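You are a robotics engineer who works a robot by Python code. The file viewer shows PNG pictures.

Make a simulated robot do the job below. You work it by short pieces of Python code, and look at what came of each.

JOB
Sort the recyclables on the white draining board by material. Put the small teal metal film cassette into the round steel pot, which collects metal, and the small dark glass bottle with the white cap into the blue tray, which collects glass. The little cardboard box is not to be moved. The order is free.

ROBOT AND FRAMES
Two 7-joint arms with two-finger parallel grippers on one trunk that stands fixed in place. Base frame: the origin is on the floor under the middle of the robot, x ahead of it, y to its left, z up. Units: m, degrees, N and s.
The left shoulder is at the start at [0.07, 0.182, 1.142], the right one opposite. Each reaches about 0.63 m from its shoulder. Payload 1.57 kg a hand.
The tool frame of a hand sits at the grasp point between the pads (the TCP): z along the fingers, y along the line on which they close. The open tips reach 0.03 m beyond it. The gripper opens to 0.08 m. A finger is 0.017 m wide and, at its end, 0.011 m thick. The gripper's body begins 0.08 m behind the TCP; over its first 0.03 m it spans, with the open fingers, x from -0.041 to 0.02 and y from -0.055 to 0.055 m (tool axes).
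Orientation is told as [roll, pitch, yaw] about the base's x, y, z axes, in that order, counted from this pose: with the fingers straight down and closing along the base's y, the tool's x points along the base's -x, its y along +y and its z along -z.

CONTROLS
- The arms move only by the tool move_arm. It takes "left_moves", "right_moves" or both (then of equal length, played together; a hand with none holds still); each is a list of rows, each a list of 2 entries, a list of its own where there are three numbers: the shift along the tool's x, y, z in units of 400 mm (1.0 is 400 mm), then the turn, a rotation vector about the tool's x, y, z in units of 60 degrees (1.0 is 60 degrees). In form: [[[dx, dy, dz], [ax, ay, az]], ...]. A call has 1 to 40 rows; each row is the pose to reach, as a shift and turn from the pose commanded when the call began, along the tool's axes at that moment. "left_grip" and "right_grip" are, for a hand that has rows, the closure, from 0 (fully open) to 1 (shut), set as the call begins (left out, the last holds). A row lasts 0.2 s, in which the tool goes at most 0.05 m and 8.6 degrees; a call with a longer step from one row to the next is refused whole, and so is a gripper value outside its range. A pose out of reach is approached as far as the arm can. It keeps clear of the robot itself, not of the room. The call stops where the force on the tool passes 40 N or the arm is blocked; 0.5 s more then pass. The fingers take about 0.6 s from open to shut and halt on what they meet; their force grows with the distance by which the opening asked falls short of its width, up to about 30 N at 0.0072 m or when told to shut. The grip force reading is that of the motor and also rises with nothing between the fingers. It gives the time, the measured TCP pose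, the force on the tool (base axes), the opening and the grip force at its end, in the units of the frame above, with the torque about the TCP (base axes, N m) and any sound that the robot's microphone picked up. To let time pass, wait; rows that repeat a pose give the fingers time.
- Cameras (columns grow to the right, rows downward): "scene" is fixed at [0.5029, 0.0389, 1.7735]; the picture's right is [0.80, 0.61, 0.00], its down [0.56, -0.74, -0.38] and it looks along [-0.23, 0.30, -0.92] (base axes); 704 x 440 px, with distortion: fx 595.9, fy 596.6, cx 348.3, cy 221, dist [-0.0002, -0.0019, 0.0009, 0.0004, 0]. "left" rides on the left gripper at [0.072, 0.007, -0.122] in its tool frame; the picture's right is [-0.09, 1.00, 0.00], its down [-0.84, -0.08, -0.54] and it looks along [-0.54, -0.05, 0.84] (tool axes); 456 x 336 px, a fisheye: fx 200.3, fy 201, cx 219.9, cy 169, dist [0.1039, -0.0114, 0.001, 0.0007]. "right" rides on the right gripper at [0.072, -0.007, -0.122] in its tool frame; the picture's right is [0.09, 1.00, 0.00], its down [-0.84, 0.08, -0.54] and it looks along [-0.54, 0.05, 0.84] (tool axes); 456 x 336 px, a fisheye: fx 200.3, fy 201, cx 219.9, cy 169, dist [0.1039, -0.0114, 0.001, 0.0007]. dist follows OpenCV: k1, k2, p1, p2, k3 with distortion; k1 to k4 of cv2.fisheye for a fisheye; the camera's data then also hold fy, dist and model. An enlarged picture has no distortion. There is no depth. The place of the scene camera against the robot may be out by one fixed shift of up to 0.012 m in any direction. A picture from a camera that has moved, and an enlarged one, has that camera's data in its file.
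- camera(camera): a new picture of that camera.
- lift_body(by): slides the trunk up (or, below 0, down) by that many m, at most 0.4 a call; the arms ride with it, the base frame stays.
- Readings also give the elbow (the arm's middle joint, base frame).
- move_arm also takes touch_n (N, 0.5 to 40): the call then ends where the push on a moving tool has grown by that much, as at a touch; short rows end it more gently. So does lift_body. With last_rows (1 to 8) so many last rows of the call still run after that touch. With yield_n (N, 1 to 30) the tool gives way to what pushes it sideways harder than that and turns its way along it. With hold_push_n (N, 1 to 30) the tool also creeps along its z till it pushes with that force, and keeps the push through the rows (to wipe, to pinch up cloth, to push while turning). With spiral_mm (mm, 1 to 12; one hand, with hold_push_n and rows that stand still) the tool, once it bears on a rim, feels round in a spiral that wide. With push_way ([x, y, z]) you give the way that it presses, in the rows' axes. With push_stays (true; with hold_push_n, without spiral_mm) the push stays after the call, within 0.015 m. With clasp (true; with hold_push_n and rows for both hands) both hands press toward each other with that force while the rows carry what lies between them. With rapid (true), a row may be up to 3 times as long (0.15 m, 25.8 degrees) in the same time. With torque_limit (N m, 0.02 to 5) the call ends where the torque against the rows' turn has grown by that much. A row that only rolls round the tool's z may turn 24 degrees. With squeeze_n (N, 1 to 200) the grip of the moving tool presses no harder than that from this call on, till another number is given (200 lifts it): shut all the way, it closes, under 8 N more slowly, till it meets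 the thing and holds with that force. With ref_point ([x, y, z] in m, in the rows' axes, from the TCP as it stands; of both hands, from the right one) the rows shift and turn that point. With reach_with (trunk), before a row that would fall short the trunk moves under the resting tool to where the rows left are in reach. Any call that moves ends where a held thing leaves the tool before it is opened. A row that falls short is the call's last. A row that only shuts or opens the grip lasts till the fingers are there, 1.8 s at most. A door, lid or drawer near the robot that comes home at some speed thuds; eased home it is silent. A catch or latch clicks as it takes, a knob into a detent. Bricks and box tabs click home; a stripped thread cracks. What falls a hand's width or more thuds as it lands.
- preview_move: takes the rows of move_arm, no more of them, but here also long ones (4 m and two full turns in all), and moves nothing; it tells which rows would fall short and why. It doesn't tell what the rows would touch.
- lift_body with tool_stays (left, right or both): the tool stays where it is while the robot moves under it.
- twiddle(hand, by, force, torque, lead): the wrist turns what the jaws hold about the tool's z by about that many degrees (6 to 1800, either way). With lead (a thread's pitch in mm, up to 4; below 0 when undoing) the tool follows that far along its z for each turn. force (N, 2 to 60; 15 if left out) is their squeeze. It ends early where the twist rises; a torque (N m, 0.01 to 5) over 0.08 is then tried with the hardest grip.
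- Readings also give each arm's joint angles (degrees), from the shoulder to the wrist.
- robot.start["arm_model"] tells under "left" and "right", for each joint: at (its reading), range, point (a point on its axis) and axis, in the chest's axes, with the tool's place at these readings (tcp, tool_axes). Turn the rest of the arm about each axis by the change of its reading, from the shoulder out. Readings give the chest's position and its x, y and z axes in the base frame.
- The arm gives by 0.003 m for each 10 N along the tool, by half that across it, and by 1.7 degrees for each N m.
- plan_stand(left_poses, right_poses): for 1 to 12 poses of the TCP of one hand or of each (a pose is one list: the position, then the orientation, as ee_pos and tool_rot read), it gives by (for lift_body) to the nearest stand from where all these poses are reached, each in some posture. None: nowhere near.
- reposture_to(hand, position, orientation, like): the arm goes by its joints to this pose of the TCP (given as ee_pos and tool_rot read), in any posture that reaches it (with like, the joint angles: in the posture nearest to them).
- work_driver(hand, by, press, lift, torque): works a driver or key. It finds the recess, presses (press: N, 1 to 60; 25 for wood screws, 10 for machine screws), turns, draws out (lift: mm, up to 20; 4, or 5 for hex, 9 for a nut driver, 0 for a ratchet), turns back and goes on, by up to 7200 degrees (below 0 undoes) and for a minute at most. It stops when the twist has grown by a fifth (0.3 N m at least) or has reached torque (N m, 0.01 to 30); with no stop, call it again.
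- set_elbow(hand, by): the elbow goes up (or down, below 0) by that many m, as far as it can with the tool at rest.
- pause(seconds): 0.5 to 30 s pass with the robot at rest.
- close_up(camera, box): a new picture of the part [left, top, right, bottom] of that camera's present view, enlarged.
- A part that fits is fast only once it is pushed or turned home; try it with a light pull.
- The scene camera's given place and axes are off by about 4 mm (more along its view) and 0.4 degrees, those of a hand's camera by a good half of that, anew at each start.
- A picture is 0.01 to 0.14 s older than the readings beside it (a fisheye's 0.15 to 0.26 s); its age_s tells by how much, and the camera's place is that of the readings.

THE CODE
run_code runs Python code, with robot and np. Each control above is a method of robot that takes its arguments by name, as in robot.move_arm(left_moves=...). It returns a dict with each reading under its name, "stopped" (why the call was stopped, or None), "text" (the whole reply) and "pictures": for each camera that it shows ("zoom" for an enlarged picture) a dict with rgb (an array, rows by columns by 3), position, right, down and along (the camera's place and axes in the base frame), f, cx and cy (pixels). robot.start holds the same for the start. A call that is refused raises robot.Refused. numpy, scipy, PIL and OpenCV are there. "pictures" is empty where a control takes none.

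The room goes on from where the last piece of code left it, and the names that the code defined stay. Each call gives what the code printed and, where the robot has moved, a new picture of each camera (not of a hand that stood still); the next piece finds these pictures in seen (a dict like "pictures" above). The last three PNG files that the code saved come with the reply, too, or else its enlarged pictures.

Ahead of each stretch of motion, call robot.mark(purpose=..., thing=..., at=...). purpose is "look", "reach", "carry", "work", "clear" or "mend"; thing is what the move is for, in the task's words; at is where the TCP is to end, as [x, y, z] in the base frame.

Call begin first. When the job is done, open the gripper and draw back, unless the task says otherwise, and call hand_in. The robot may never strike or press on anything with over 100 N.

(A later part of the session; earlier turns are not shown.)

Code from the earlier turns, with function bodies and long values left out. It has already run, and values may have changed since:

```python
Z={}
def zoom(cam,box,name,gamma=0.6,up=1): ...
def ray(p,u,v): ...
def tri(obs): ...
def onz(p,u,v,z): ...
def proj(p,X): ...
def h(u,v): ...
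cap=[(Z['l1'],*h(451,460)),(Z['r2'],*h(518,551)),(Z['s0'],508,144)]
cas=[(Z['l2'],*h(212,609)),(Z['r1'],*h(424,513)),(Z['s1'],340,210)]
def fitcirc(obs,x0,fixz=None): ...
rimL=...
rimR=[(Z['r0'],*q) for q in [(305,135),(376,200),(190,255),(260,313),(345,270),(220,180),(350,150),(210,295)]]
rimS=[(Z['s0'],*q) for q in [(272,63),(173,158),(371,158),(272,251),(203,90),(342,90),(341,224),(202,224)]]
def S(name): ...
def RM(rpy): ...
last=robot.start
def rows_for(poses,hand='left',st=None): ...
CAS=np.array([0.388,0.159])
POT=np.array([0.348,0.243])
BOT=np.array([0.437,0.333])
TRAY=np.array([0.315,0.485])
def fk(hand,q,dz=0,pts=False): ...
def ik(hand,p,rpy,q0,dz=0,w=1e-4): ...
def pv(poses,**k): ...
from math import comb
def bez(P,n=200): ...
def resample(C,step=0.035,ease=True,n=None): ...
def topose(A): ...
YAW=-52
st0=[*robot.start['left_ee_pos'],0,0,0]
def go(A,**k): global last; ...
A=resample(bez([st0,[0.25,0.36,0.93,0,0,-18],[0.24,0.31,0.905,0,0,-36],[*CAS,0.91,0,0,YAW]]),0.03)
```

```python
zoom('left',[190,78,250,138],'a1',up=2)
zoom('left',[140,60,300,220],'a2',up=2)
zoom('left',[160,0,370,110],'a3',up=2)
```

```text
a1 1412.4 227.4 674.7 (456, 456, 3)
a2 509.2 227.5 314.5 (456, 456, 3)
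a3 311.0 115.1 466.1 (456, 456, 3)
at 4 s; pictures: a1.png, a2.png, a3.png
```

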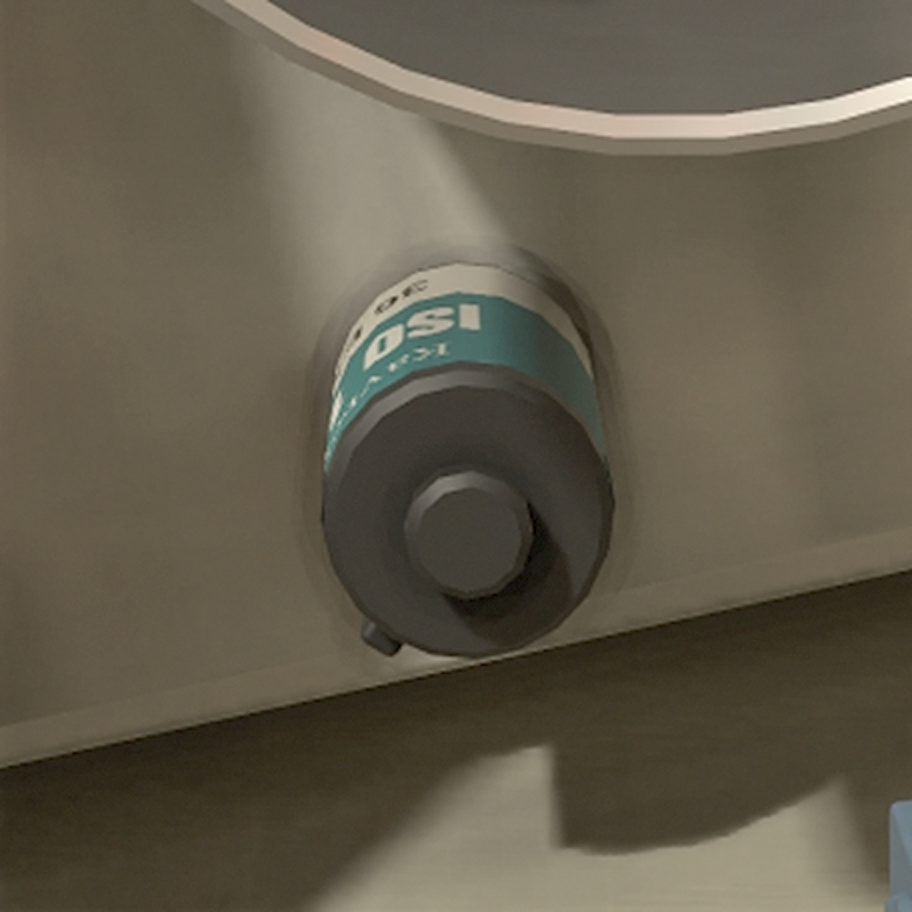

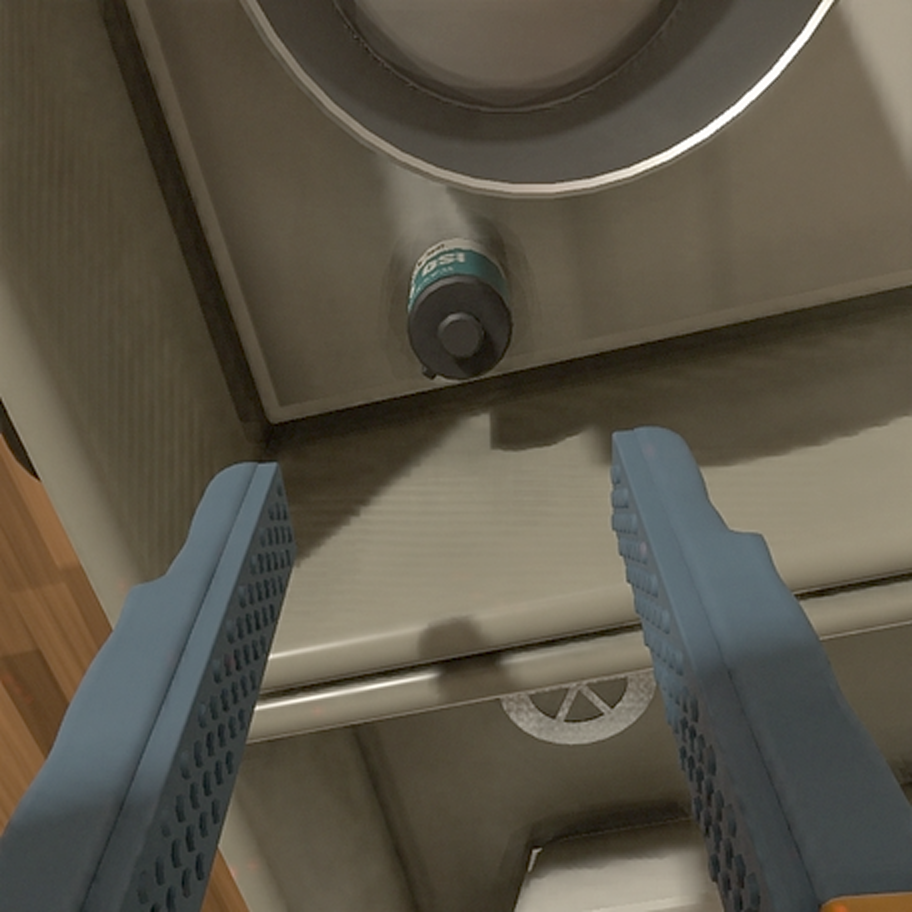

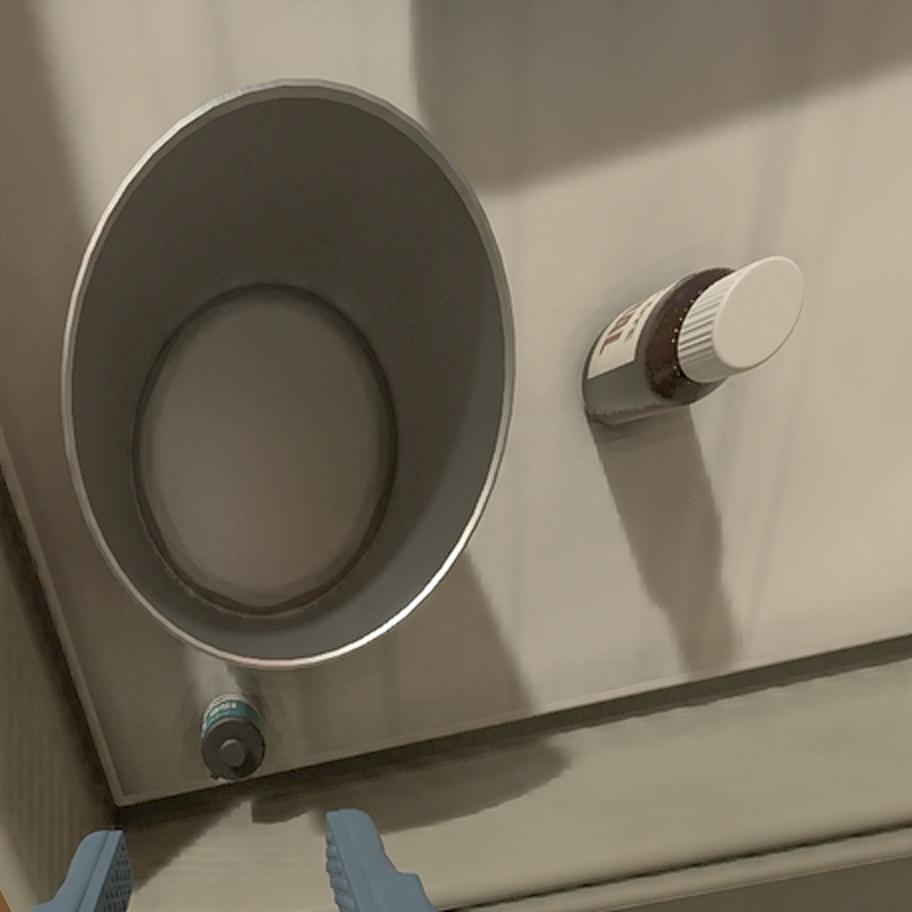

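```python
oc=(Z['a1'],*h(469,541))
print('cas',tri([oc,cas[0]]),tri([oc,cas[1]]),tri([oc,cas[0],cas[1]]))
for z in (.785,.79,.795): print(z,onz(*oc,z), 'dia',np.linalg.norm(onz(Z['a1'],*h(324,520),z-.005)-onz(Z['a1'],*h(612,520),z-.005)))
ob=(Z['a3'],*h(758,314))
print('cap',tri([ob,cap[0]]),tri([ob,cap[1]]),tri([ob,cap[0],cap[1]]))
rimA=[(Z['a3'],*h(*q)) for q in [(290,83),(180,124),(90,255),(66,390),(95,530),(180,632),(290,662),(400,618),(480,510),(511,370),(485,220),(400,115)]]
print('rim',fitcirc(rimL+rimA,[.35,.24,.85,.05]),fitcirc(rimL+rimA+rimR,[.35,.24,.85,.05]),fitcirc(rimA,[.35,.24,.85,.05],.849))
flA=[(Z['a3'],*h(*q)) for q in [(270,285),(175,330),(133,450),(170,570),(262,613),(360,555),(398,440),(365,335)]]
for z in (.745,.75,.755): print('floor',fitcirc(flA,[.35,.24,.85,.05],z))
print('board corner',tri([(Z['a2'],*h(272,424)),(Z['l2'],*h(-2,455))]))
# seam between the two sinks and rim highlight
for z in (.84,.85,.86):
    print(z,[(round((lambda X:(X[1]-X[0])/2**.5)(onz(Z['a2'],*h(*q),z)),4)) for q in [(300,690),(560,638),(860,583)]],[(round((lambda X:(X[1]-X[0])/2**.5)(onz(S('s1'),*q,z)),4)) for q in [(100,408),(400,364),(690,322)]])
# fingertip check
for q in [(272,464),(616,432)]:
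    X=onz(Z['a2'],*h(*q),last['left_ee_pos'][2]-0.03)
    print('tip in tool',RM(last['left_tool_rot']).T@(X-last['left_ee_pos']))
```

```text
cas (array([0.3876, 0.1581, 0.7888]), [0.0004, 0.0004]) (array([0.3882, 0.1589, 0.792 ]), [0.0009, 0.0009]) (array([0.3878, 0.1588, 0.7909]), [0.0003, 0.0013, 0.0016])
0.785 [0.3885 0.1574 0.785 ] dia 0.025644605688858006
0.79 [0.3877 0.1587 0.79  ] dia 0.0251343668172133
0.795 [0.3868 0.16   0.795 ] dia 0.024624127945568744
cap (array([0.4362, 0.3329, 0.8097]), [0.0002, 0.0002]) (array([0.4365, 0.3317, 0.8122]), [0.0011, 0.0011]) (array([0.437 , 0.333 , 0.8098]), [0.0006, 0.001, 0.0016])
rim (array([0.3469, 0.2432, 0.8492, 0.0499]), np.float64(0.0004284334985923538)) (array([0.3475, 0.2431, 0.8491, 0.0498]), np.float64(0.0024244858003387992)) (array([ 0.3471,  0.2433, -0.1014,  0.0501]), np.float64(0.00023353203685289037))
floor (array([0.3469, 0.2431, 0.85  , 0.0484]), np.float64(0.0007905941782658729))
floor (array([0.3469, 0.2427, 0.8501, 0.0475]), np.float64(0.0007767854580822825))
floor (array([0.3468, 0.2422, 0.8502, 0.0467]), np.float64(0.0007629644011627537))
board corner (array([0.3629, 0.0963, 0.7433]), [0.0013, 0.0013])
0.84 [np.float64(-0.2194), np.float64(-0.2181), np.float64(-0.218)] [np.float64(-0.2153), np.float64(-0.2147), np.float64(-0.2142)]
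0.85 [np.float64(-0.2126), np.float64(-0.2114), np.float64(-0.2113)] [np.float64(-0.2166), np.float64(-0.216), np.float64(-0.2155)]
0.86 [np.float64(-0.2058), np.float64(-0.2047), np.float64(-0.2046)] [np.float64(-0.2179), np.float64(-0.2173), np.float64(-0.2168)]
tip in tool [ 0.0083 -0.0296  0.0299]
tip in tool [0.0086 0.0255 0.0301]
at 4 s; pictures: none, as the robot has not moved
```

```python
def cur(): return [*last['left_ee_pos'],0,0,last['left_tool_rot'][2]]
G=[0.3888,0.1597,0.788,0,0,YAW]
A=resample(bez([cur(),[G[0],G[1],0.88,0,0,YAW],G]),0.022)
r=go(A)
zoom('left',[150,100,290,240],'b1',up=2)
```

```text
t: 5.8
left_ee_pos: [0.3883, 0.1594, 0.7883]
left_tool_rot: [0.0, 0.0, -52.1]
left_wrist_force: [0.2, 0.2, -0.2]
left_ft_torque: [0.01, 0.02, 0.01]
left_finger_gap: 0.0518
left_gripper_force: 0.1
left_joint angles: [53.4, 33.2, -70.4, 81.6, 60.5, -83.6, -7.3]
left_elbow: [0.2318, 0.2848, 1.0316]
right_ee_pos: [0.3264, 0.0445, 1.1032]
right_tool_rot: [0.0, 0.2, 0.0]
right_wrist_force: [0.3, -0.3, -0.7]
right_ft_torque: [0.02, 0.01, -0.02]
right_finger_gap: 0.08
right_gripper_force: 0.1
right_joint angles: [119.6, -6.0, -82.6, 64.1, -64.5, 105.5, -104.5]
right_elbow: [0.2538, -0.1373, 1.2521]
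left joints allow a turn about the tool's z of: [170.0, -230.0]
trunk travel left (down, up): [-0.779, 0.161]
chest position: [0.003, 0.002, 1.1409]
chest axes: [[1.0, 0.0, -0.0029], [0.0, 1.0, -0.0012], [0.0029, 0.0012, 1.0]]
b1 614.8 227.6 224.4 (456, 456, 3)
at 6 s; pictures: scene, left, b1.png
```

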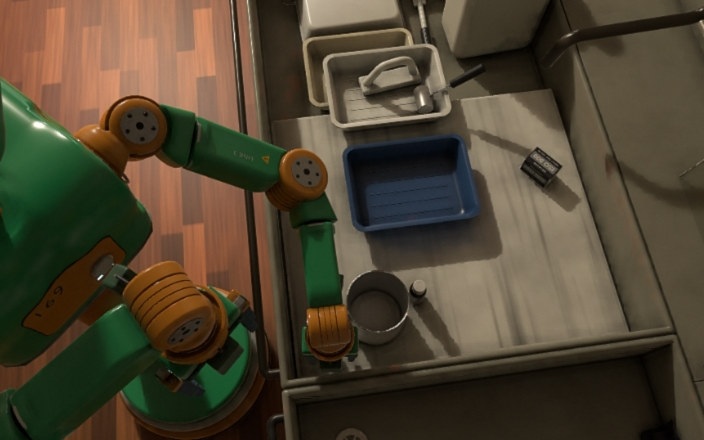

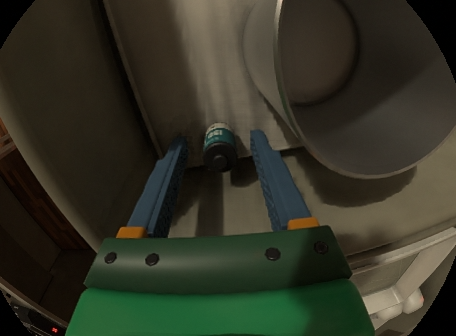

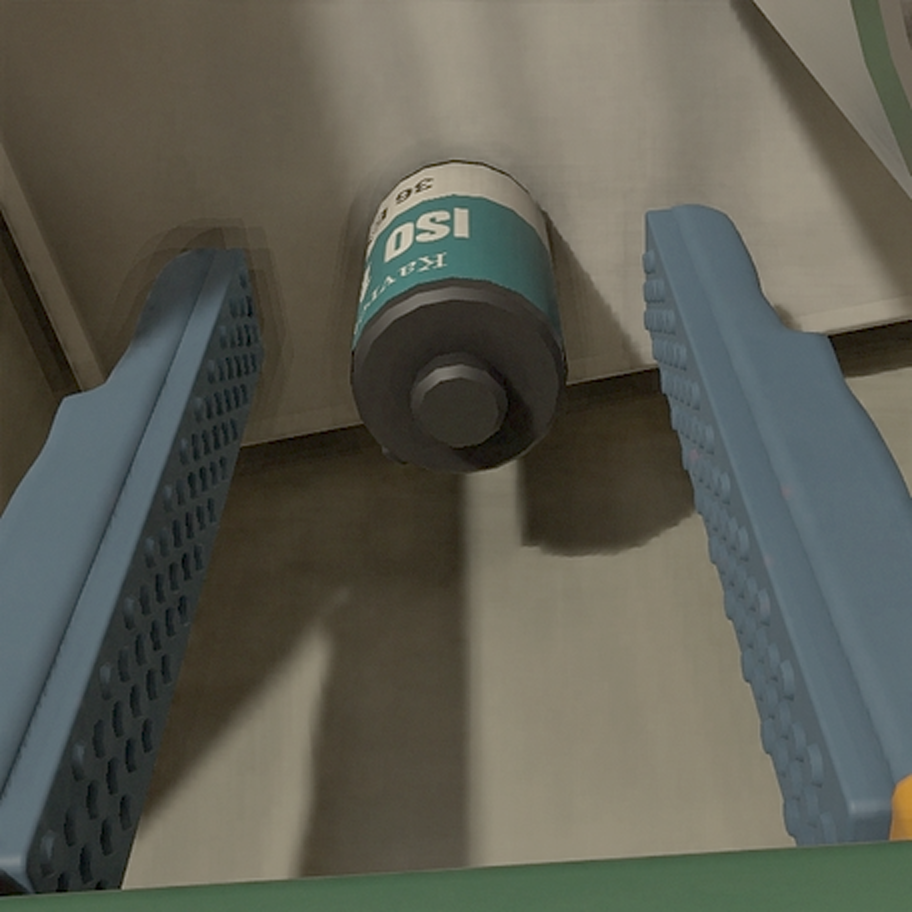

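```python
zoom('scene',[300,240,460,380],'c1',up=2)
zoom('left',[235,0,455,200],'c2',up=2)
c=robot.camera(camera='right')
zoom('right',[230,60,360,190],'c3',up=2)
```

```text
c1 1883.0 251.8 -60.0 (442, 704, 3)
c2 191.4 45.4 410.3 (456, 456, 3)
c3 560.9 -28.6 382.3 (456, 456, 3)
at 6 s; pictures: c1.png, c2.png, c3.png
```

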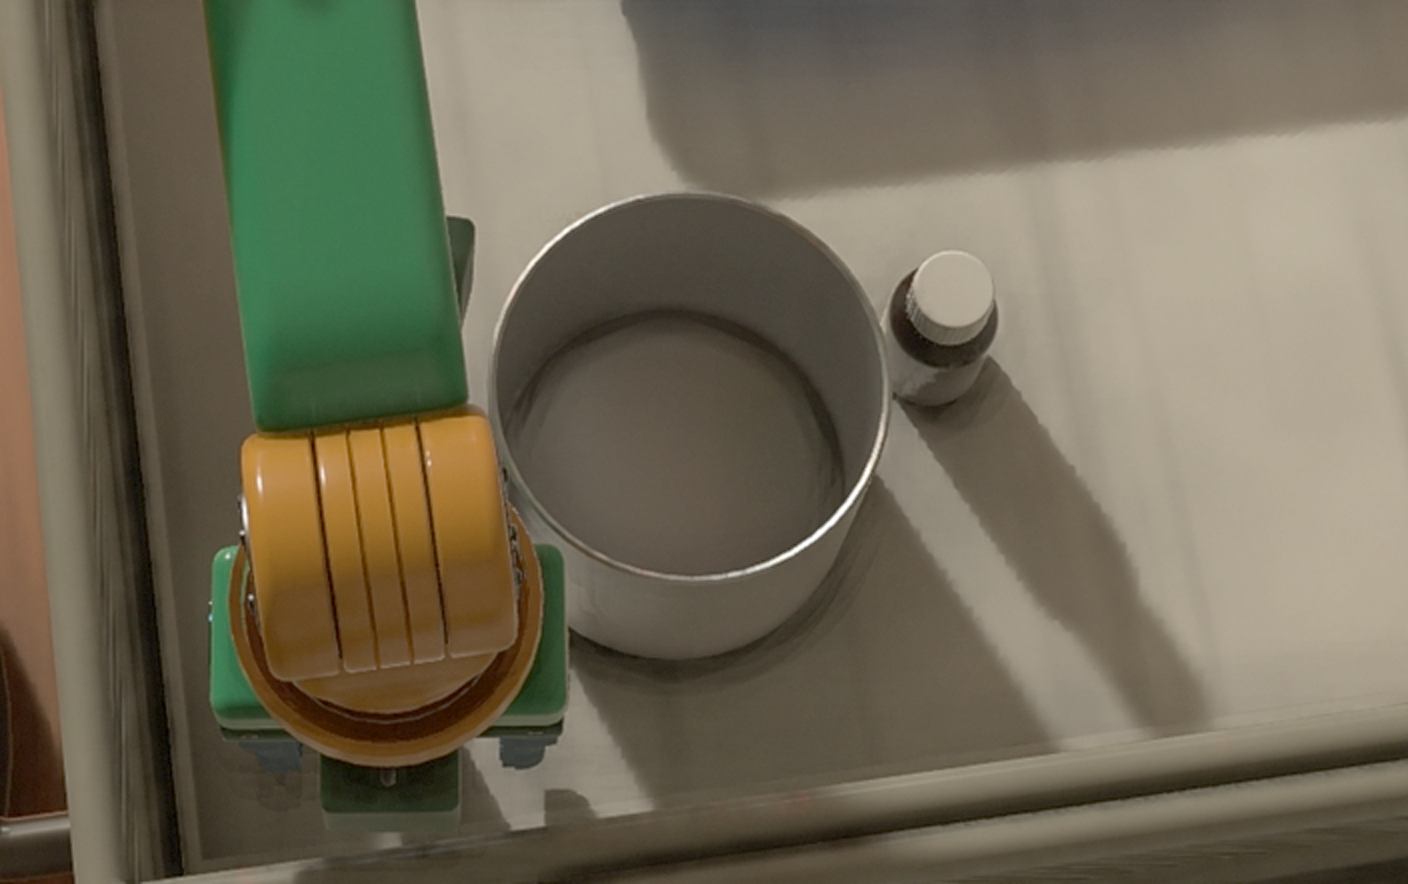

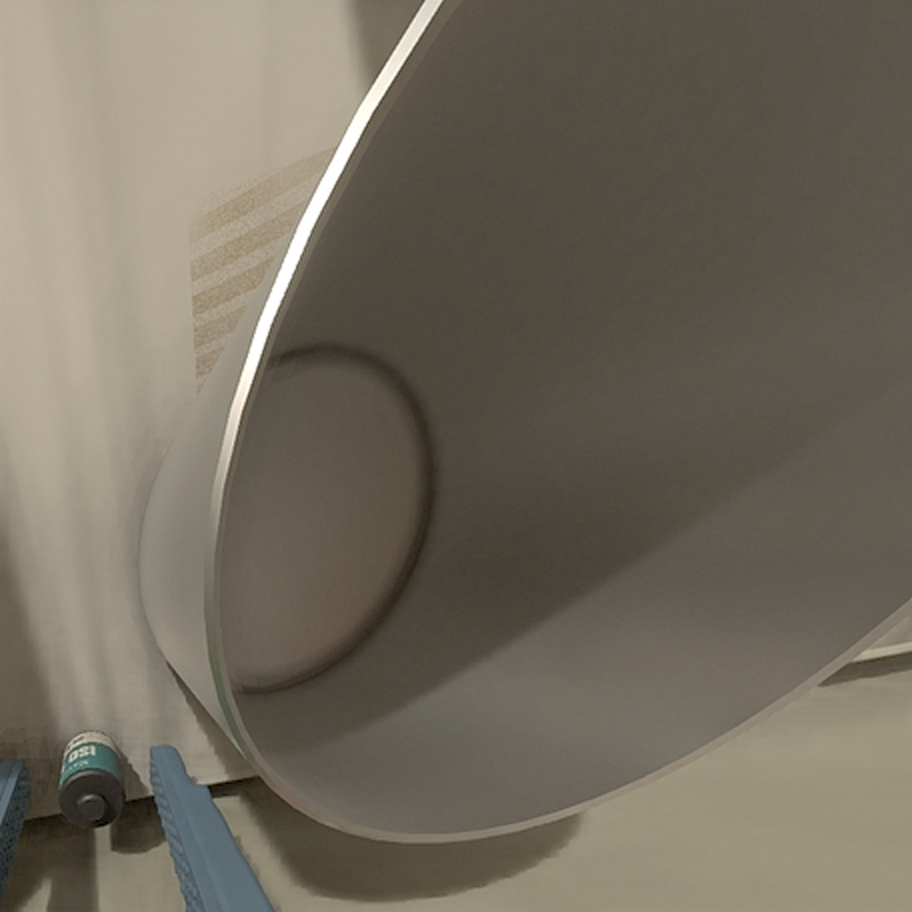

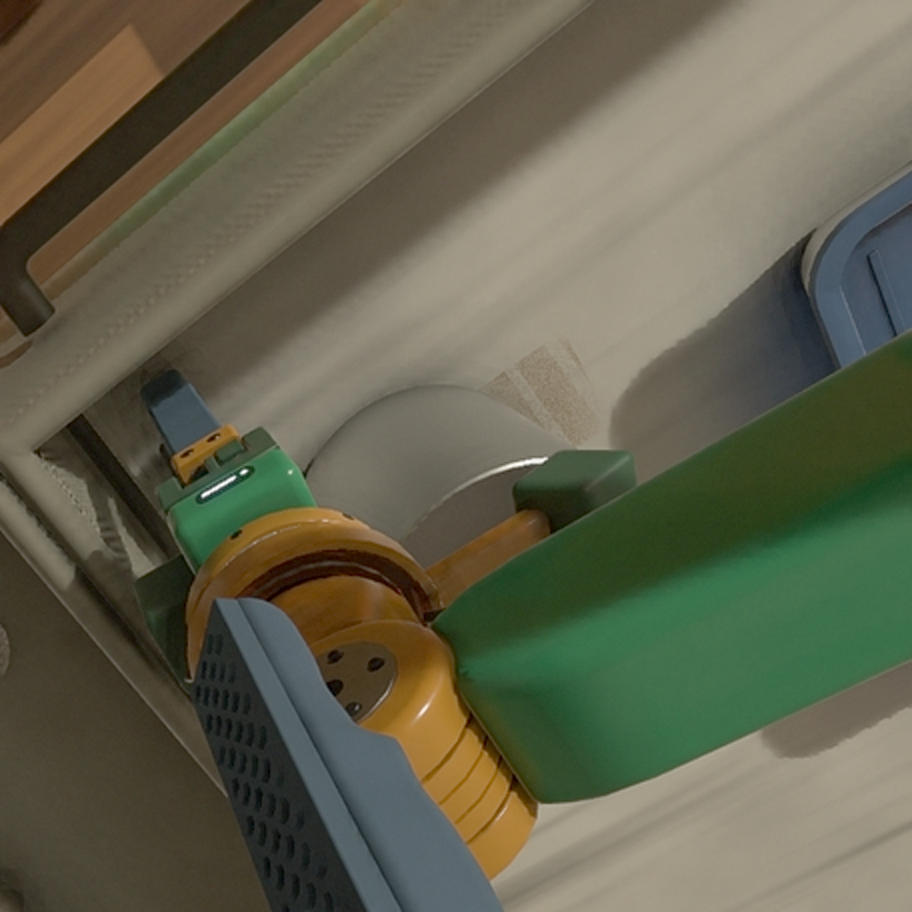

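```python
rimC=[(S('c1'),*h(*q)) for q in [(690,194),(560,240),(495,385),(550,522),(690,577),(830,522),(886,390),(830,250)]]
rimC2=[(Z['c2'],*h(*q)) for q in [(432,5),(360,120),(290,265),(235,420),(212,600),(235,730),(310,812),(420,838),(600,800),(780,705),(900,615)]]
xs,e=fitcirc(rimC,[.4,.26,.85,.05],.849);print('scene',xs,e)
xo,e=fitcirc([(S('s0'),u,v) for _,u,v in rimS],[.35,.24,.85,.05],.849);print('scene old',xo,e,'shift',xs[:2]-xo[:2],np.linalg.norm(xs[:2]-xo[:2]))
print('hand',fitcirc(rimC2,[.4,.26,.85,.05],.849),fitcirc(rimC2+rimC,[.4,.26,.85,.05]))
print('bottle cap',onz(S('c1'),*h(953,289),.81),onz(S('s0'),508,144,.81))
# least distance of the fingers from the pot's old wall during the descent
Rt=RM([0,0,YAW]);old=np.array([0.347,0.2432])
d=[np.linalg.norm((np.array(G[:3])+Rt@[a,b,0])[:2]-old)-0.051 for a in (-.012,.012) for b in np.linspace(-.042,.042,9)]
print('finger clearance',min(d),'body above rim',0.7883+0.08-0.849,'camera above rim',Z['c2']['position'][2]-0.849)
```

```text
scene [0.4013 0.2603 0.85   0.0495] 0.0007357069098220606
scene old [0.3483 0.2431 0.8498 0.0497] 0.0005026728012812384 shift [0.053  0.0172] 0.05568034668779435
hand (array([0.4   , 0.2602, 0.85  , 0.0497]), np.float64(0.00031284342333853105)) (array([0.4007, 0.2603, 0.8484, 0.0499]), np.float64(0.0011583340626589791))
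bottle cap [0.4371 0.3322 0.81  ] [0.4371 0.3324 0.81  ]
finger clearance 0.028573813172364106 body above rim 0.019299999999999984 camera above rim 0.060900000000000065
at 6 s; pictures: none, as the robot has not moved
```

```python
POT=np.array([0.400,0.260])
r=robot.move_arm(left_moves=[[[0,0,0],[0,0,0]]],left_grip=1.0,squeeze_n=12);last=r;print(r['text'])
```

```text
t: 7.7
left_ee_pos: [0.3887, 0.1595, 0.7886]
left_tool_rot: [-0.2, 0.0, -52.0]
left_wrist_force: [0.7, 0.5, 1.5]
left_mean force: [0.01, 0.08, 0.1]
left_ft_torque: [0.01, 0.0, 0.01]
left_finger_gap: 0.0242
left_gripper_force: 9.7
left_joint angles: [53.5, 33.2, -70.3, 81.4, 60.7, -83.6, -7.6]
left_elbow: [0.2333, 0.2849, 1.0328]
right_ee_pos: [0.3262, 0.0445, 1.1032]
right_tool_rot: [0.0, 0.2, 0.0]
right_wrist_force: [-0.1, 0.3, 0.1]
right_mean force: [0.02, 0.11, -0.11]
right_ft_torque: [-0.02, 0.0, 0.0]
right_finger_gap: 0.08
right_gripper_force: 0.1
right_joint angles: [119.6, -6.0, -82.6, 64.0, -64.6, 105.5, -104.5]
right_elbow: [0.2538, -0.1373, 1.2521]
left joints allow a turn about the tool's z of: [170.0, -230.0]
trunk travel left (down, up): [-0.779, 0.161]
chest position: [0.0028, 0.0019, 1.1409]
chest axes: [[1.0, 0.0, -0.0027], [0.0, 1.0, -0.0012], [0.0027, 0.0012, 1.0]]
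at 8 s; pictures: scene, left
```

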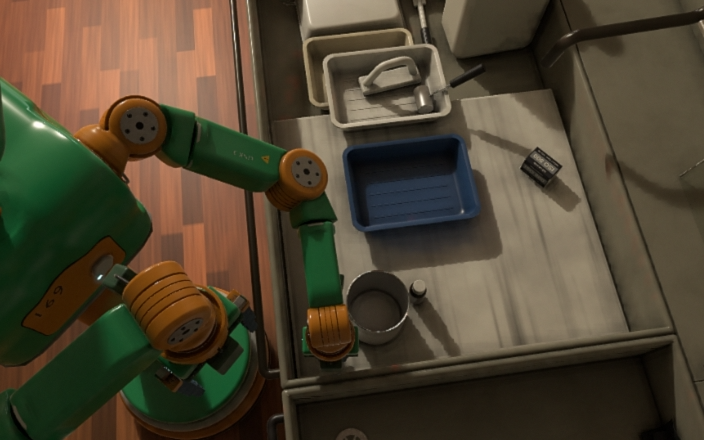

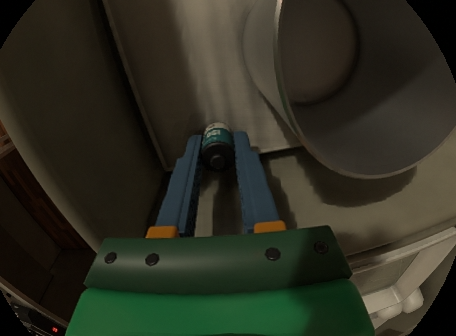

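```python
c0=cur();Y1=-80
C=bez([c0,[c0[0],c0[1],0.91,0,0,YAW],[c0[0],c0[1],0.95,0,0,YAW],[*POT,0.95,0,0,Y1],[*POT,0.905,0,0,Y1]])
# clearance of the cassette's bottom over the rim where it comes within 0.025 of the wall
dist=np.linalg.norm(C[:,:2]-POT,axis=1);m=(np.abs(dist-0.05)<0.025)
clr=(C[m,2]-0.044-0.85).min();print('clearance',clr)
A=resample(C,0.022)
t=pv(list(A)+[[*POT,0.79,0,0,Y1]]);print(t)
if clr>0.012 and 'every row' in t:
    robot.mark(purpose='carry',thing='teal metal film cassette into the steel pot',at=[*POT,0.79])
    r=go(A)
    zoom('left',[110,40,330,260],'d1',up=2)
```

```text
clearance 0.02955956270385307
every row is in reach
t: 10.5
left_ee_pos: [0.3988, 0.2584, 0.9048]
left_tool_rot: [0.2, 0.4, -80.0]
left_wrist_force: [0.7, 0.2, -0.5]
left_ft_torque: [-0.02, 0.06, -0.02]
left_finger_gap: 0.0242
left_gripper_force: 9.4
left_joint angles: [67.9, 51.6, -63.2, 86.9, 75.3, -98.2, -49.0]
left_elbow: [0.2131, 0.3398, 1.094]
right_ee_pos: [0.3263, 0.0444, 1.1032]
right_tool_rot: [0.0, 0.2, 0.0]
right_wrist_force: [-0.4, -1.2, -0.8]
right_ft_torque: [-0.03, 0.01, -0.01]
right_finger_gap: 0.08
right_gripper_force: 0.0
right_joint angles: [119.7, -5.9, -82.5, 64.0, -64.5, 105.6, -104.5]
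right_elbow: [0.2568, -0.1392, 1.2516]
left joints allow a turn about the tool's z of: [120.0, -230.0]
trunk travel left (down, up): [-0.779, 0.161]
chest position: [0.0031, 0.0013, 1.1414]
chest axes: [[1.0, 0.0, -0.0028], [0.0, 1.0, -0.0016], [0.0028, 0.0016, 1.0]]
d1 343.7 227.6 272.5 (456, 456, 3)
at 10 s; pictures: scene, left, d1.png
```

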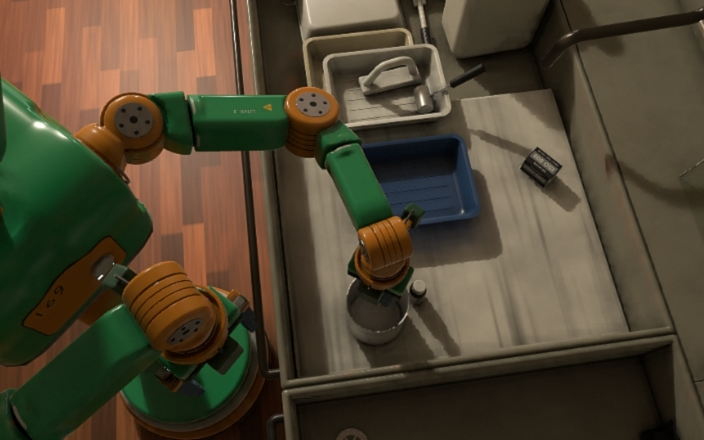

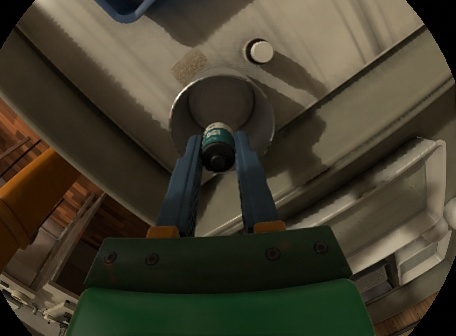

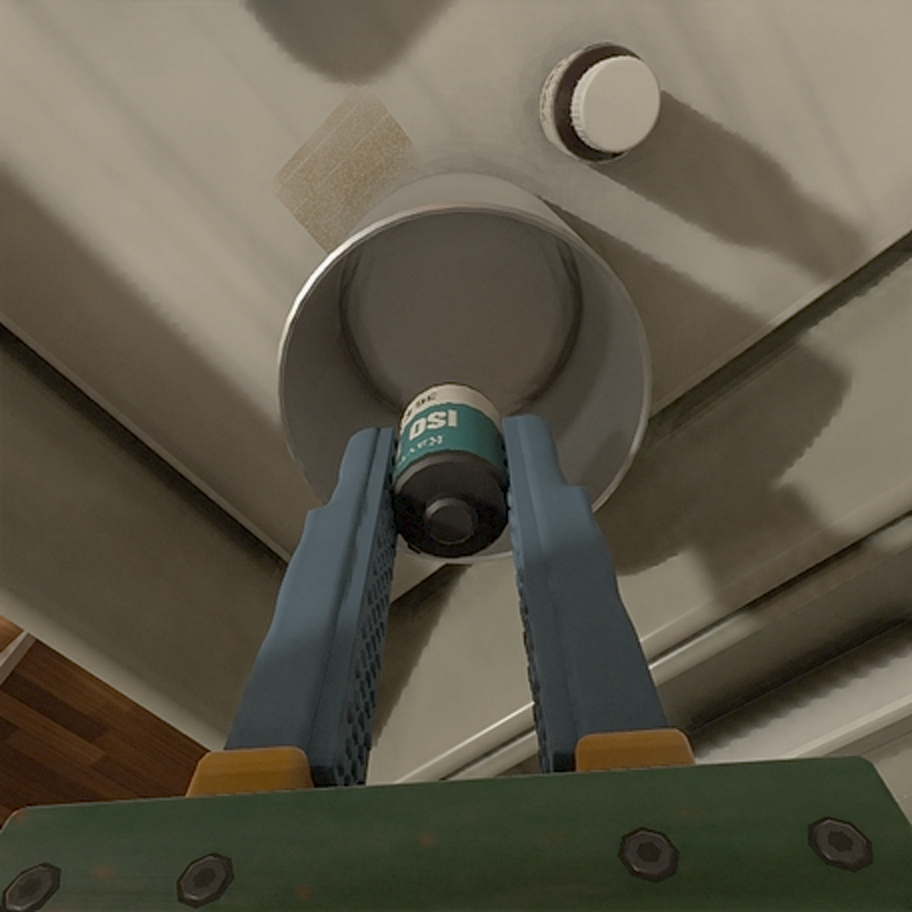

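```python
rimD=[(Z['d1'],*h(*q)) for q in [(460,208),(350,243),(281,370),(305,470),(465,560),(620,475),(649,385),(590,258)]]
xs,e=fitcirc(rimD,[.4,.26,.85,.05],.849);print(xs,e)
print('cap',tri([(Z['d1'],*h(619,104)),ob,cap[0]]))
if np.linalg.norm(xs[:2]-POT)<0.004:
    A=resample(bez([cur(),[*POT,0.87,0,0,Y1],[*POT,0.799,0,0,Y1]]),0.022)
    r=go(A)
    if not r['stopped']:
        c0=cur()
        r=go([[c0[0],c0[1],c0[2]-0.003*i,0,0,Y1] for i in range(1,6)],touch_n=2.5)
        print(r['stopped'])
```

```text
[0.4009 0.2617 0.85   0.0495] 0.0005680963724529128
cap (array([0.4365, 0.3337, 0.8089]), [0.0011, 0.0003, 0.0009])
t: 12.1
left_ee_pos: [0.4005, 0.2598, 0.7992]
left_tool_rot: [-0.1, -0.2, -80.0]
left_wrist_force: [0.0, -0.4, 0.4]
left_ft_torque: [-0.02, 0.01, 0.03]
left_finger_gap: 0.0242
left_gripper_force: 9.9
left_joint angles: [54.8, 45.9, -66.9, 74.1, 68.1, -80.2, -54.9]
left_elbow: [0.2105, 0.3232, 1.0525]
right_ee_pos: [0.3263, 0.0446, 1.1032]
right_tool_rot: [0.0, 0.2, 0.0]
right_wrist_force: [0.0, -0.1, 0.8]
right_ft_torque: [-0.03, 0.0, -0.01]
right_finger_gap: 0.08
right_gripper_force: 0.1
right_joint angles: [119.7, -5.9, -82.6, 64.0, -64.5, 105.6, -104.5]
right_elbow: [0.2566, -0.1346, 1.2502]
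left joints allow a turn about the tool's z of: [120.0, -290.0]
trunk travel left (down, up): [-0.779, 0.161]
chest position: [0.0031, 0.0014, 1.1414]
chest axes: [[1.0, 0.0, -0.0028], [0.0, 1.0, -0.0017], [0.0028, 0.0017, 1.0]]
t: 13.4
left_ee_pos: [0.402, 0.262, 0.7927]
left_tool_rot: [-0.2, -0.2, -80.0]
left_wrist_force: [-0.2, -0.7, -0.1]
left_ft_torque: [0.03, 0.01, -0.01]
left_finger_gap: 0.0242
left_gripper_force: 9.8
left_joint angles: [54.2, 45.2, -66.9, 72.6, 67.7, -79.3, -55.6]
left_elbow: [0.2134, 0.3219, 1.0509]
right_ee_pos: [0.3268, 0.0449, 1.1029]
right_tool_rot: [0.0, 0.2, 0.0]
right_wrist_force: [-0.1, 0.0, -0.3]
right_ft_torque: [-0.02, -0.01, -0.04]
right_finger_gap: 0.08
right_gripper_force: 0.0
right_joint angles: [119.7, -6.0, -82.6, 64.0, -64.5, 105.7, -104.6]
right_elbow: [0.2566, -0.1346, 1.2502]
left joints allow a turn about the tool's z of: [120.0, -290.0]
trunk travel left (down, up): [-0.779, 0.161]
chest position: [0.0035, 0.0017, 1.1414]
chest axes: [[1.0, 0.0, -0.0032], [0.0, 1.0, -0.0019], [0.0032, 0.0019, 1.0]]
stopped in row 4 (left hand): the force on the tool changed by as much as was asked; the commanded pose now lies on the row's line, as far along as the tool got
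stopped in row 4 (left hand): the force on the tool changed by as much as was asked; the commanded pose now lies on the row's line, as far along as the tool got
at 13 s; pictures: scene, left
```

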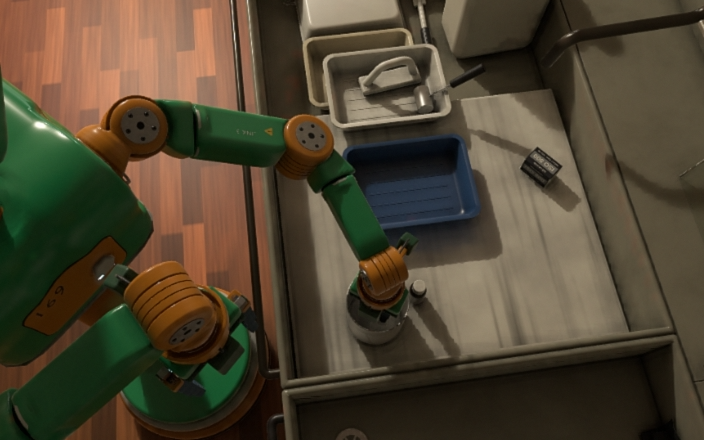

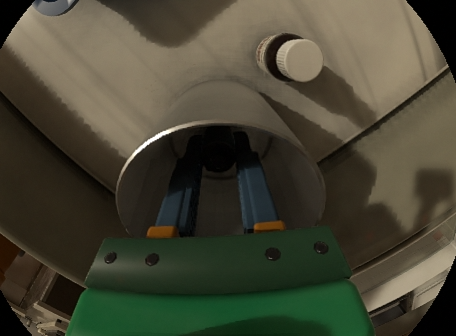

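```python
BOT=np.array([0.4368,0.3330]);Y2=-115
c0=cur()
C=bez([c0,[c0[0],c0[1],0.92,0,0,Y1],[c0[0],c0[1],0.95,0,0,Y1],[*BOT,0.96,0,0,Y2],[*BOT,0.90,0,0,Y2],[*BOT,0.865,0,0,Y2]])
def fclr(C,half=0.0385):
    out=1
    for c in C:
        Rt=RM(c[3:])
        for a in (-.011,0,.011):
            for b in (-half,-half+.015,half-.015,half):
                X=c[:3]+Rt@[a,b,0.03]
                dr=abs(np.linalg.norm(X[:2]-POT)-0.05)-0.0015;dz=max(0,X[2]-0.85)
                out=min(out,np.hypot(max(dr,0),dz))
    return out
print('clearance',fclr(C),fclr(C[60:]))
A=resample(C,0.02)
t=pv(list(A)+[[*BOT,0.785,0,0,Y2],[*BOT,0.87,0,0,Y2],[*TRAY,0.87,0,0,Y2],[*TRAY,0.786,0,0,Y2]]);print(t)
print([round(abs(a),1) for a in np.diff(A[:,5])])
if fclr(C)>0.004 and 'every row' in t:
    robot.mark(purpose='clear',thing='teal metal film cassette',at=[c0[0],c0[1],0.90])
    r=robot.move_arm(left_moves=[[[0,0,0],[0,0,0]]],left_grip=0.41);last=r;print(r['left_finger_gap'],r['left_wrist_force'],r['stopped'])
    if r['left_finger_gap']>0.04:
        robot.mark(purpose='reach',thing='dark glass bottle with the white cap',at=[*BOT,0.785])
        r=go(A)
        zoom('left',[140,50,300,210],'e1',up=2)
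```

```text
clearance 0.002994479365596722 0.021792756156078688
every row is in reach
[np.float64(0.0), np.float64(0.1), np.float64(0.4), np.float64(1.0), np.float64(2.3), np.float64(4.8), np.float64(8.5), np.float64(8.9), np.float64(5.5), np.float64(2.5), np.float64(0.8), np.float64(0.1)]
at 13 s; pictures: scene
```

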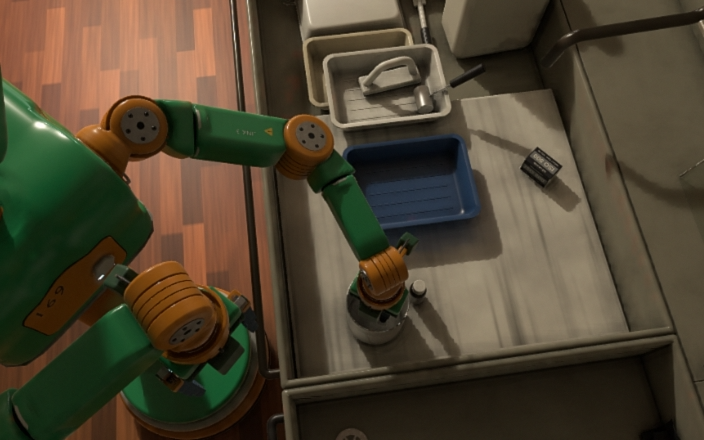

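```python
up=[c0[0],c0[1],0.875,0,0,Y1]
C=np.vstack([bez([c0,up],60),bez([up,[c0[0],c0[1],0.93,0,0,Y1-8],[*BOT,0.945,0,0,Y2+8],[*BOT,0.865,0,0,Y2]])])
print('clearance',fclr(C,0.0375),fclr(C[100:],0.0375))
A=resample(C,0.017)
t=pv(list(A)+[[*BOT,0.785,0,0,Y2],[*BOT,0.87,0,0,Y2],[*TRAY,0.87,0,0,Y2],[*TRAY,0.786,0,0,Y2]]);print(t)
mt=np.abs(np.diff(A[:,5])).max();print(len(A),mt)
if fclr(C,0.0375)>0.005 and 'every row' in t and mt<8.4:
    robot.mark(purpose='clear',thing='teal metal film cassette',at=[c0[0],c0[1],0.90])
    r=robot.move_arm(left_moves=[[[0,0,0],[0,0,0]]],left_grip=0.44);last=r;print(r['left_finger_gap'],r['left_wrist_force'],r['stopped'])
    if r['left_finger_gap']>0.04:
        robot.mark(purpose='reach',thing='dark glass bottle with the white cap',at=[*BOT,0.785])
        r=go(A)
        zoom('left',[140,50,300,210],'e1',up=2)
        zoom('scene',[300,240,460,380],'e2',up=1)
```

```text
clearance 0.0065474149057054235 0.01969296893727579
every row is in reach
14 6.294902490348363
0.045 [-0.3, -0.1, -0.1] None
t: 17.6
left_ee_pos: [0.4362, 0.3321, 0.8649]
left_tool_rot: [0.0, 0.2, -115.0]
left_wrist_force: [-0.3, -0.6, 0.1]
left_ft_torque: [-0.03, 0.01, -0.01]
left_finger_gap: 0.045
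left_gripper_force: 0.1
left_joint angles: [68.5, 45.0, -63.9, 52.2, 71.5, -88.7, -111.0]
left_elbow: [0.2302, 0.3245, 1.0888]
right_ee_pos: [0.3265, 0.0446, 1.1032]
right_tool_rot: [0.0, 0.2, 0.0]
right_wrist_force: [-0.1, -0.3, 0.5]
right_ft_torque: [-0.01, 0.02, 0.03]
right_finger_gap: 0.08
right_gripper_force: 0.1
right_joint angles: [119.7, -5.9, -82.5, 64.1, -64.5, 105.6, -104.5]
right_elbow: [0.2524, -0.1366, 1.2504]
left joints allow a turn about the tool's z of: [60.0, -290.0]
trunk travel left (down, up): [-0.779, 0.161]
chest position: [0.0033, 0.0016, 1.1414]
chest axes: [[1.0, 0.0, -0.003], [0.0, 1.0, -0.0019], [0.003, 0.0019, 1.0]]
e1 501.3 227.5 343.1 (456, 456, 3)
e2 1883.0 251.8 -60.0 (442, 704, 3)
at 18 s; pictures: scene, left, e1.png, e2.png
```

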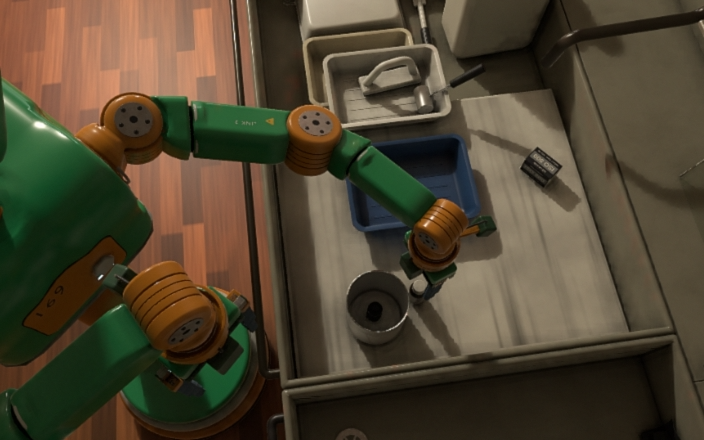

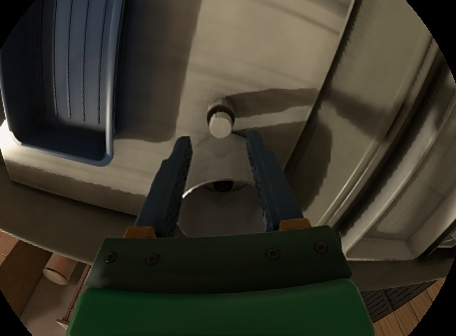

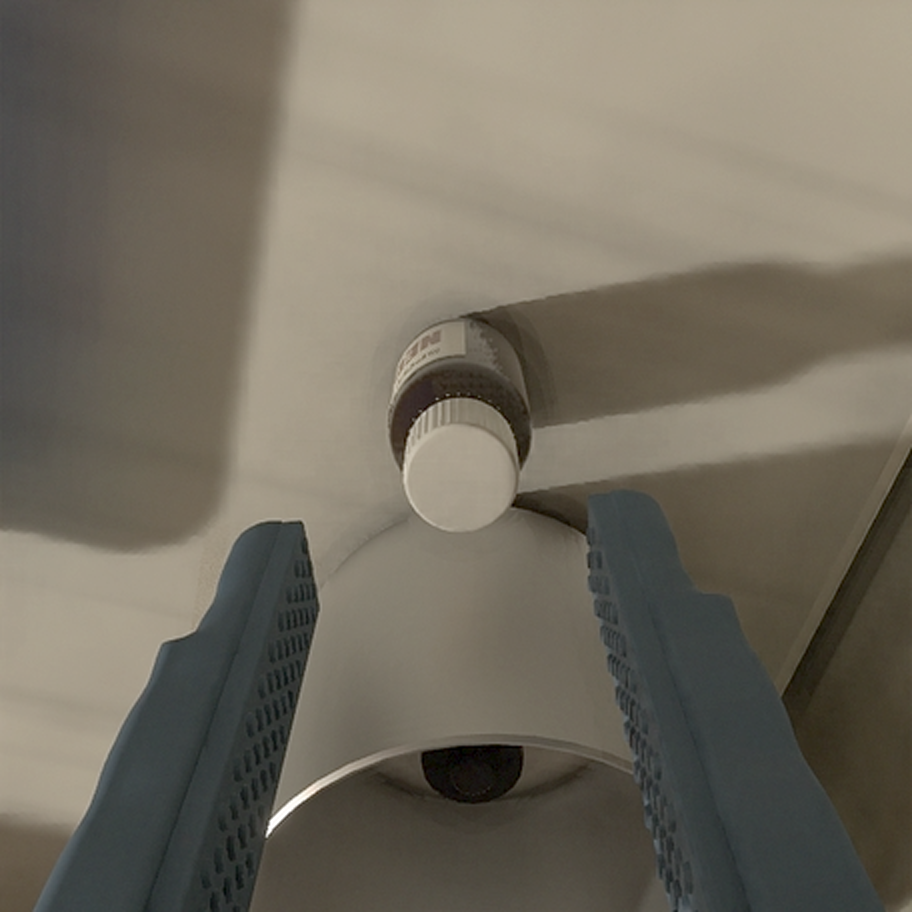

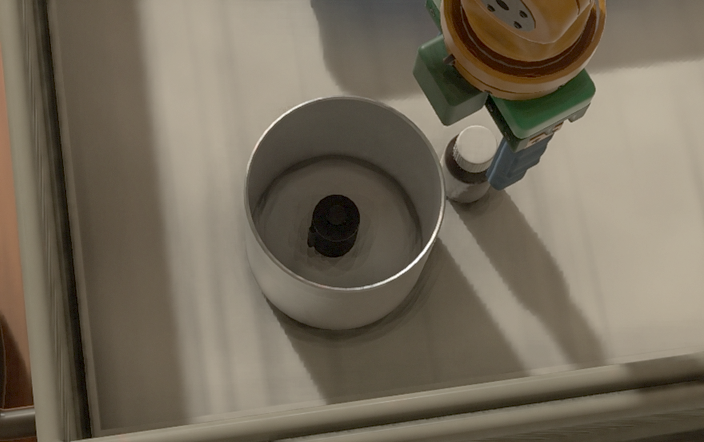

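```python
X=onz(Z['e1'],*h(461,477),0.8095);print(X, tri([(Z['e1'],*h(461,477)),ob,(Z['d1'],*h(619,104))]))
Rt=RM([0,0,Y2])
g=X+Rt@[0,0.0015,0];print(g)
if np.linalg.norm(g[:2]-BOT)<0.005:
    G2=[*(0.5*(g[:2]+BOT)),0.786,0,0,Y2]
    A=resample(bez([cur(),[G2[0],G2[1],0.84,0,0,Y2],G2]),0.018)
    r=go(A)
    zoom('left',[150,100,290,240],'f1',up=2)
```

```text
[0.439  0.3353 0.8095] (array([0.4378, 0.3346, 0.8062]), [0.0008, 0.0002, 0.0007])
[0.4404 0.3346 0.8095]
t: 19.8
left_ee_pos: [0.4373, 0.3331, 0.7874]
left_tool_rot: [0.0, 0.2, -115.0]
left_wrist_force: [-0.5, 0.3, 0.4]
left_ft_torque: [0.02, 0.0, -0.02]
left_finger_gap: 0.045
left_gripper_force: 0.0
left_joint angles: [62.3, 33.3, -63.7, 28.5, 69.8, -74.4, -122.3]
left_elbow: [0.2429, 0.2842, 1.0616]
right_ee_pos: [0.3263, 0.0448, 1.1032]
right_tool_rot: [0.0, 0.2, 0.0]
right_wrist_force: [0.3, -0.2, 0.3]
right_ft_torque: [0.03, 0.02, -0.01]
right_finger_gap: 0.08
right_gripper_force: 0.1
right_joint angles: [119.7, -5.9, -82.5, 64.1, -64.5, 105.6, -104.5]
right_elbow: [0.2524, -0.1366, 1.2504]
left joints allow a turn about the tool's z of: [50.0, -300.0]
trunk travel left (down, up): [-0.779, 0.161]
chest position: [0.0032, 0.0016, 1.1414]
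chest axes: [[1.0, 0.0, -0.0029], [0.0, 1.0, -0.0019], [0.0029, 0.0019, 1.0]]
f1 614.8 227.6 224.4 (456, 456, 3)
at 20 s; pictures: scene, left, f1.png
```

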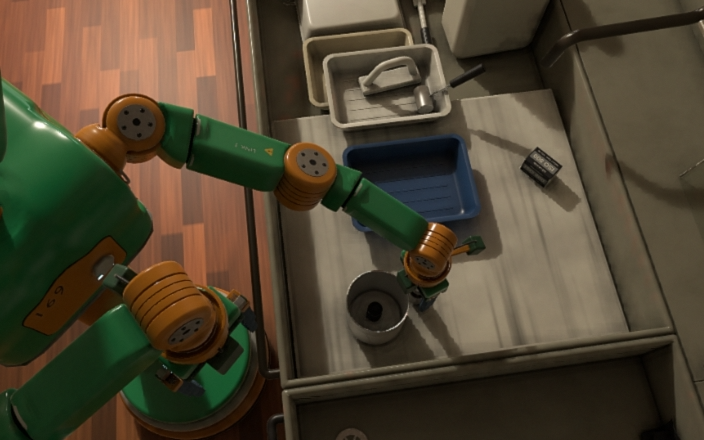

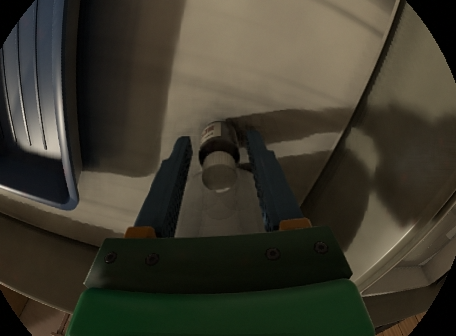

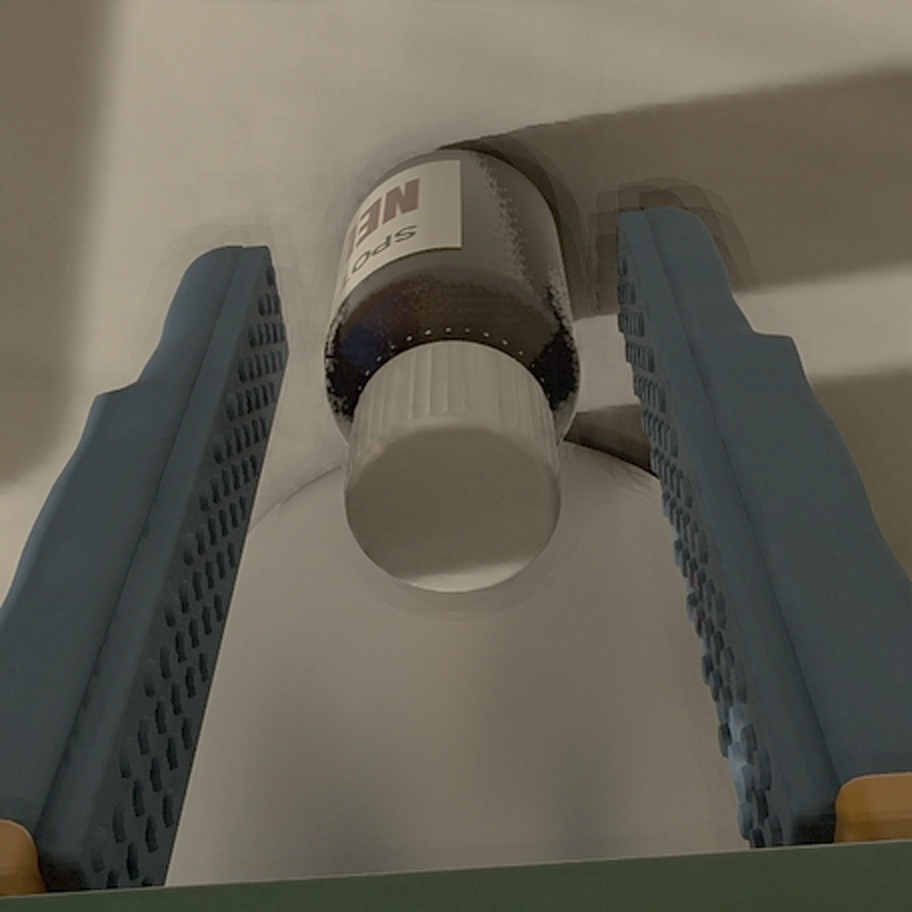

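```python
r=robot.move_arm(left_moves=[[[0,0,0],[0,0,0]]],left_grip=1.0,squeeze_n=12);last=r;print(r['left_finger_gap'],r['left_gripper_force'],r['left_ee_pos'],r['stopped'])
zg=r['left_ee_pos'][2]
TRAY=np.array([0.316,0.4855]);Y3=-92
c0=cur()
C=bez([c0,[c0[0],c0[1],0.875,0,0,Y2],[c0[0]-0.01,c0[1]+0.02,0.90,0,0,Y2+3],[*TRAY,0.905,0,0,Y3],[*TRAY,0.845,0,0,Y3]])
bb=(C[:,1]-C[:,0])/2**.5   # across the tray; its near rim is at about 0.04
print('bottom over the rim',(C[bb>0.015,2]-0.043-0.795).min())
A=resample(C,0.025)
t=pv(list(A)+[[*TRAY,0.785,0,0,Y3]]);print(t,len(A))
if 0.025<r['left_finger_gap']<0.033 and 'every row' in t:
    robot.mark(purpose='carry',thing='dark glass bottle into the blue tray',at=[*TRAY,0.79])
    r=go(A)
    zoom('left',[110,20,330,240],'g1',gamma=0.5,up=2)
```

```text
0.0289 10.3 [0.439, 0.3332, 0.7881] None
bottom over the rim 0.006999999999999895
every row is in reach 12
t: 24.4
left_ee_pos: [0.3152, 0.4859, 0.8444]
left_tool_rot: [-0.1, -0.3, -92.1]
left_wrist_force: [-0.4, -0.7, -0.4]
left_ft_torque: [-0.03, 0.03, -0.03]
left_finger_gap: 0.0289
left_gripper_force: 9.7
left_joint angles: [52.4, 73.3, -60.8, 52.3, 86.4, -78.2, -115.4]
left_elbow: [0.1429, 0.3845, 1.0983]
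right_ee_pos: [0.3267, 0.0448, 1.1031]
right_tool_rot: [0.0, 0.2, 0.0]
right_wrist_force: [0.0, -0.1, 0.0]
right_ft_torque: [0.02, 0.04, 0.02]
right_finger_gap: 0.08
right_gripper_force: 0.0
right_joint angles: [119.8, -5.8, -82.5, 63.7, -64.5, 105.9, -104.8]
right_elbow: [0.2545, -0.1353, 1.2478]
left joints allow a turn about the tool's z of: [50.0, -280.0]
trunk travel left (down, up): [-0.779, 0.161]
chest position: [0.0031, 0.0035, 1.1409]
chest axes: [[1.0, 0.0, -0.0025], [0.0, 1.0, -0.0027], [0.0025, 0.0027, 1.0]]
g1 329.1 227.6 317.1 (456, 456, 3)
at 24 s; pictures: scene, left, g1.png
```

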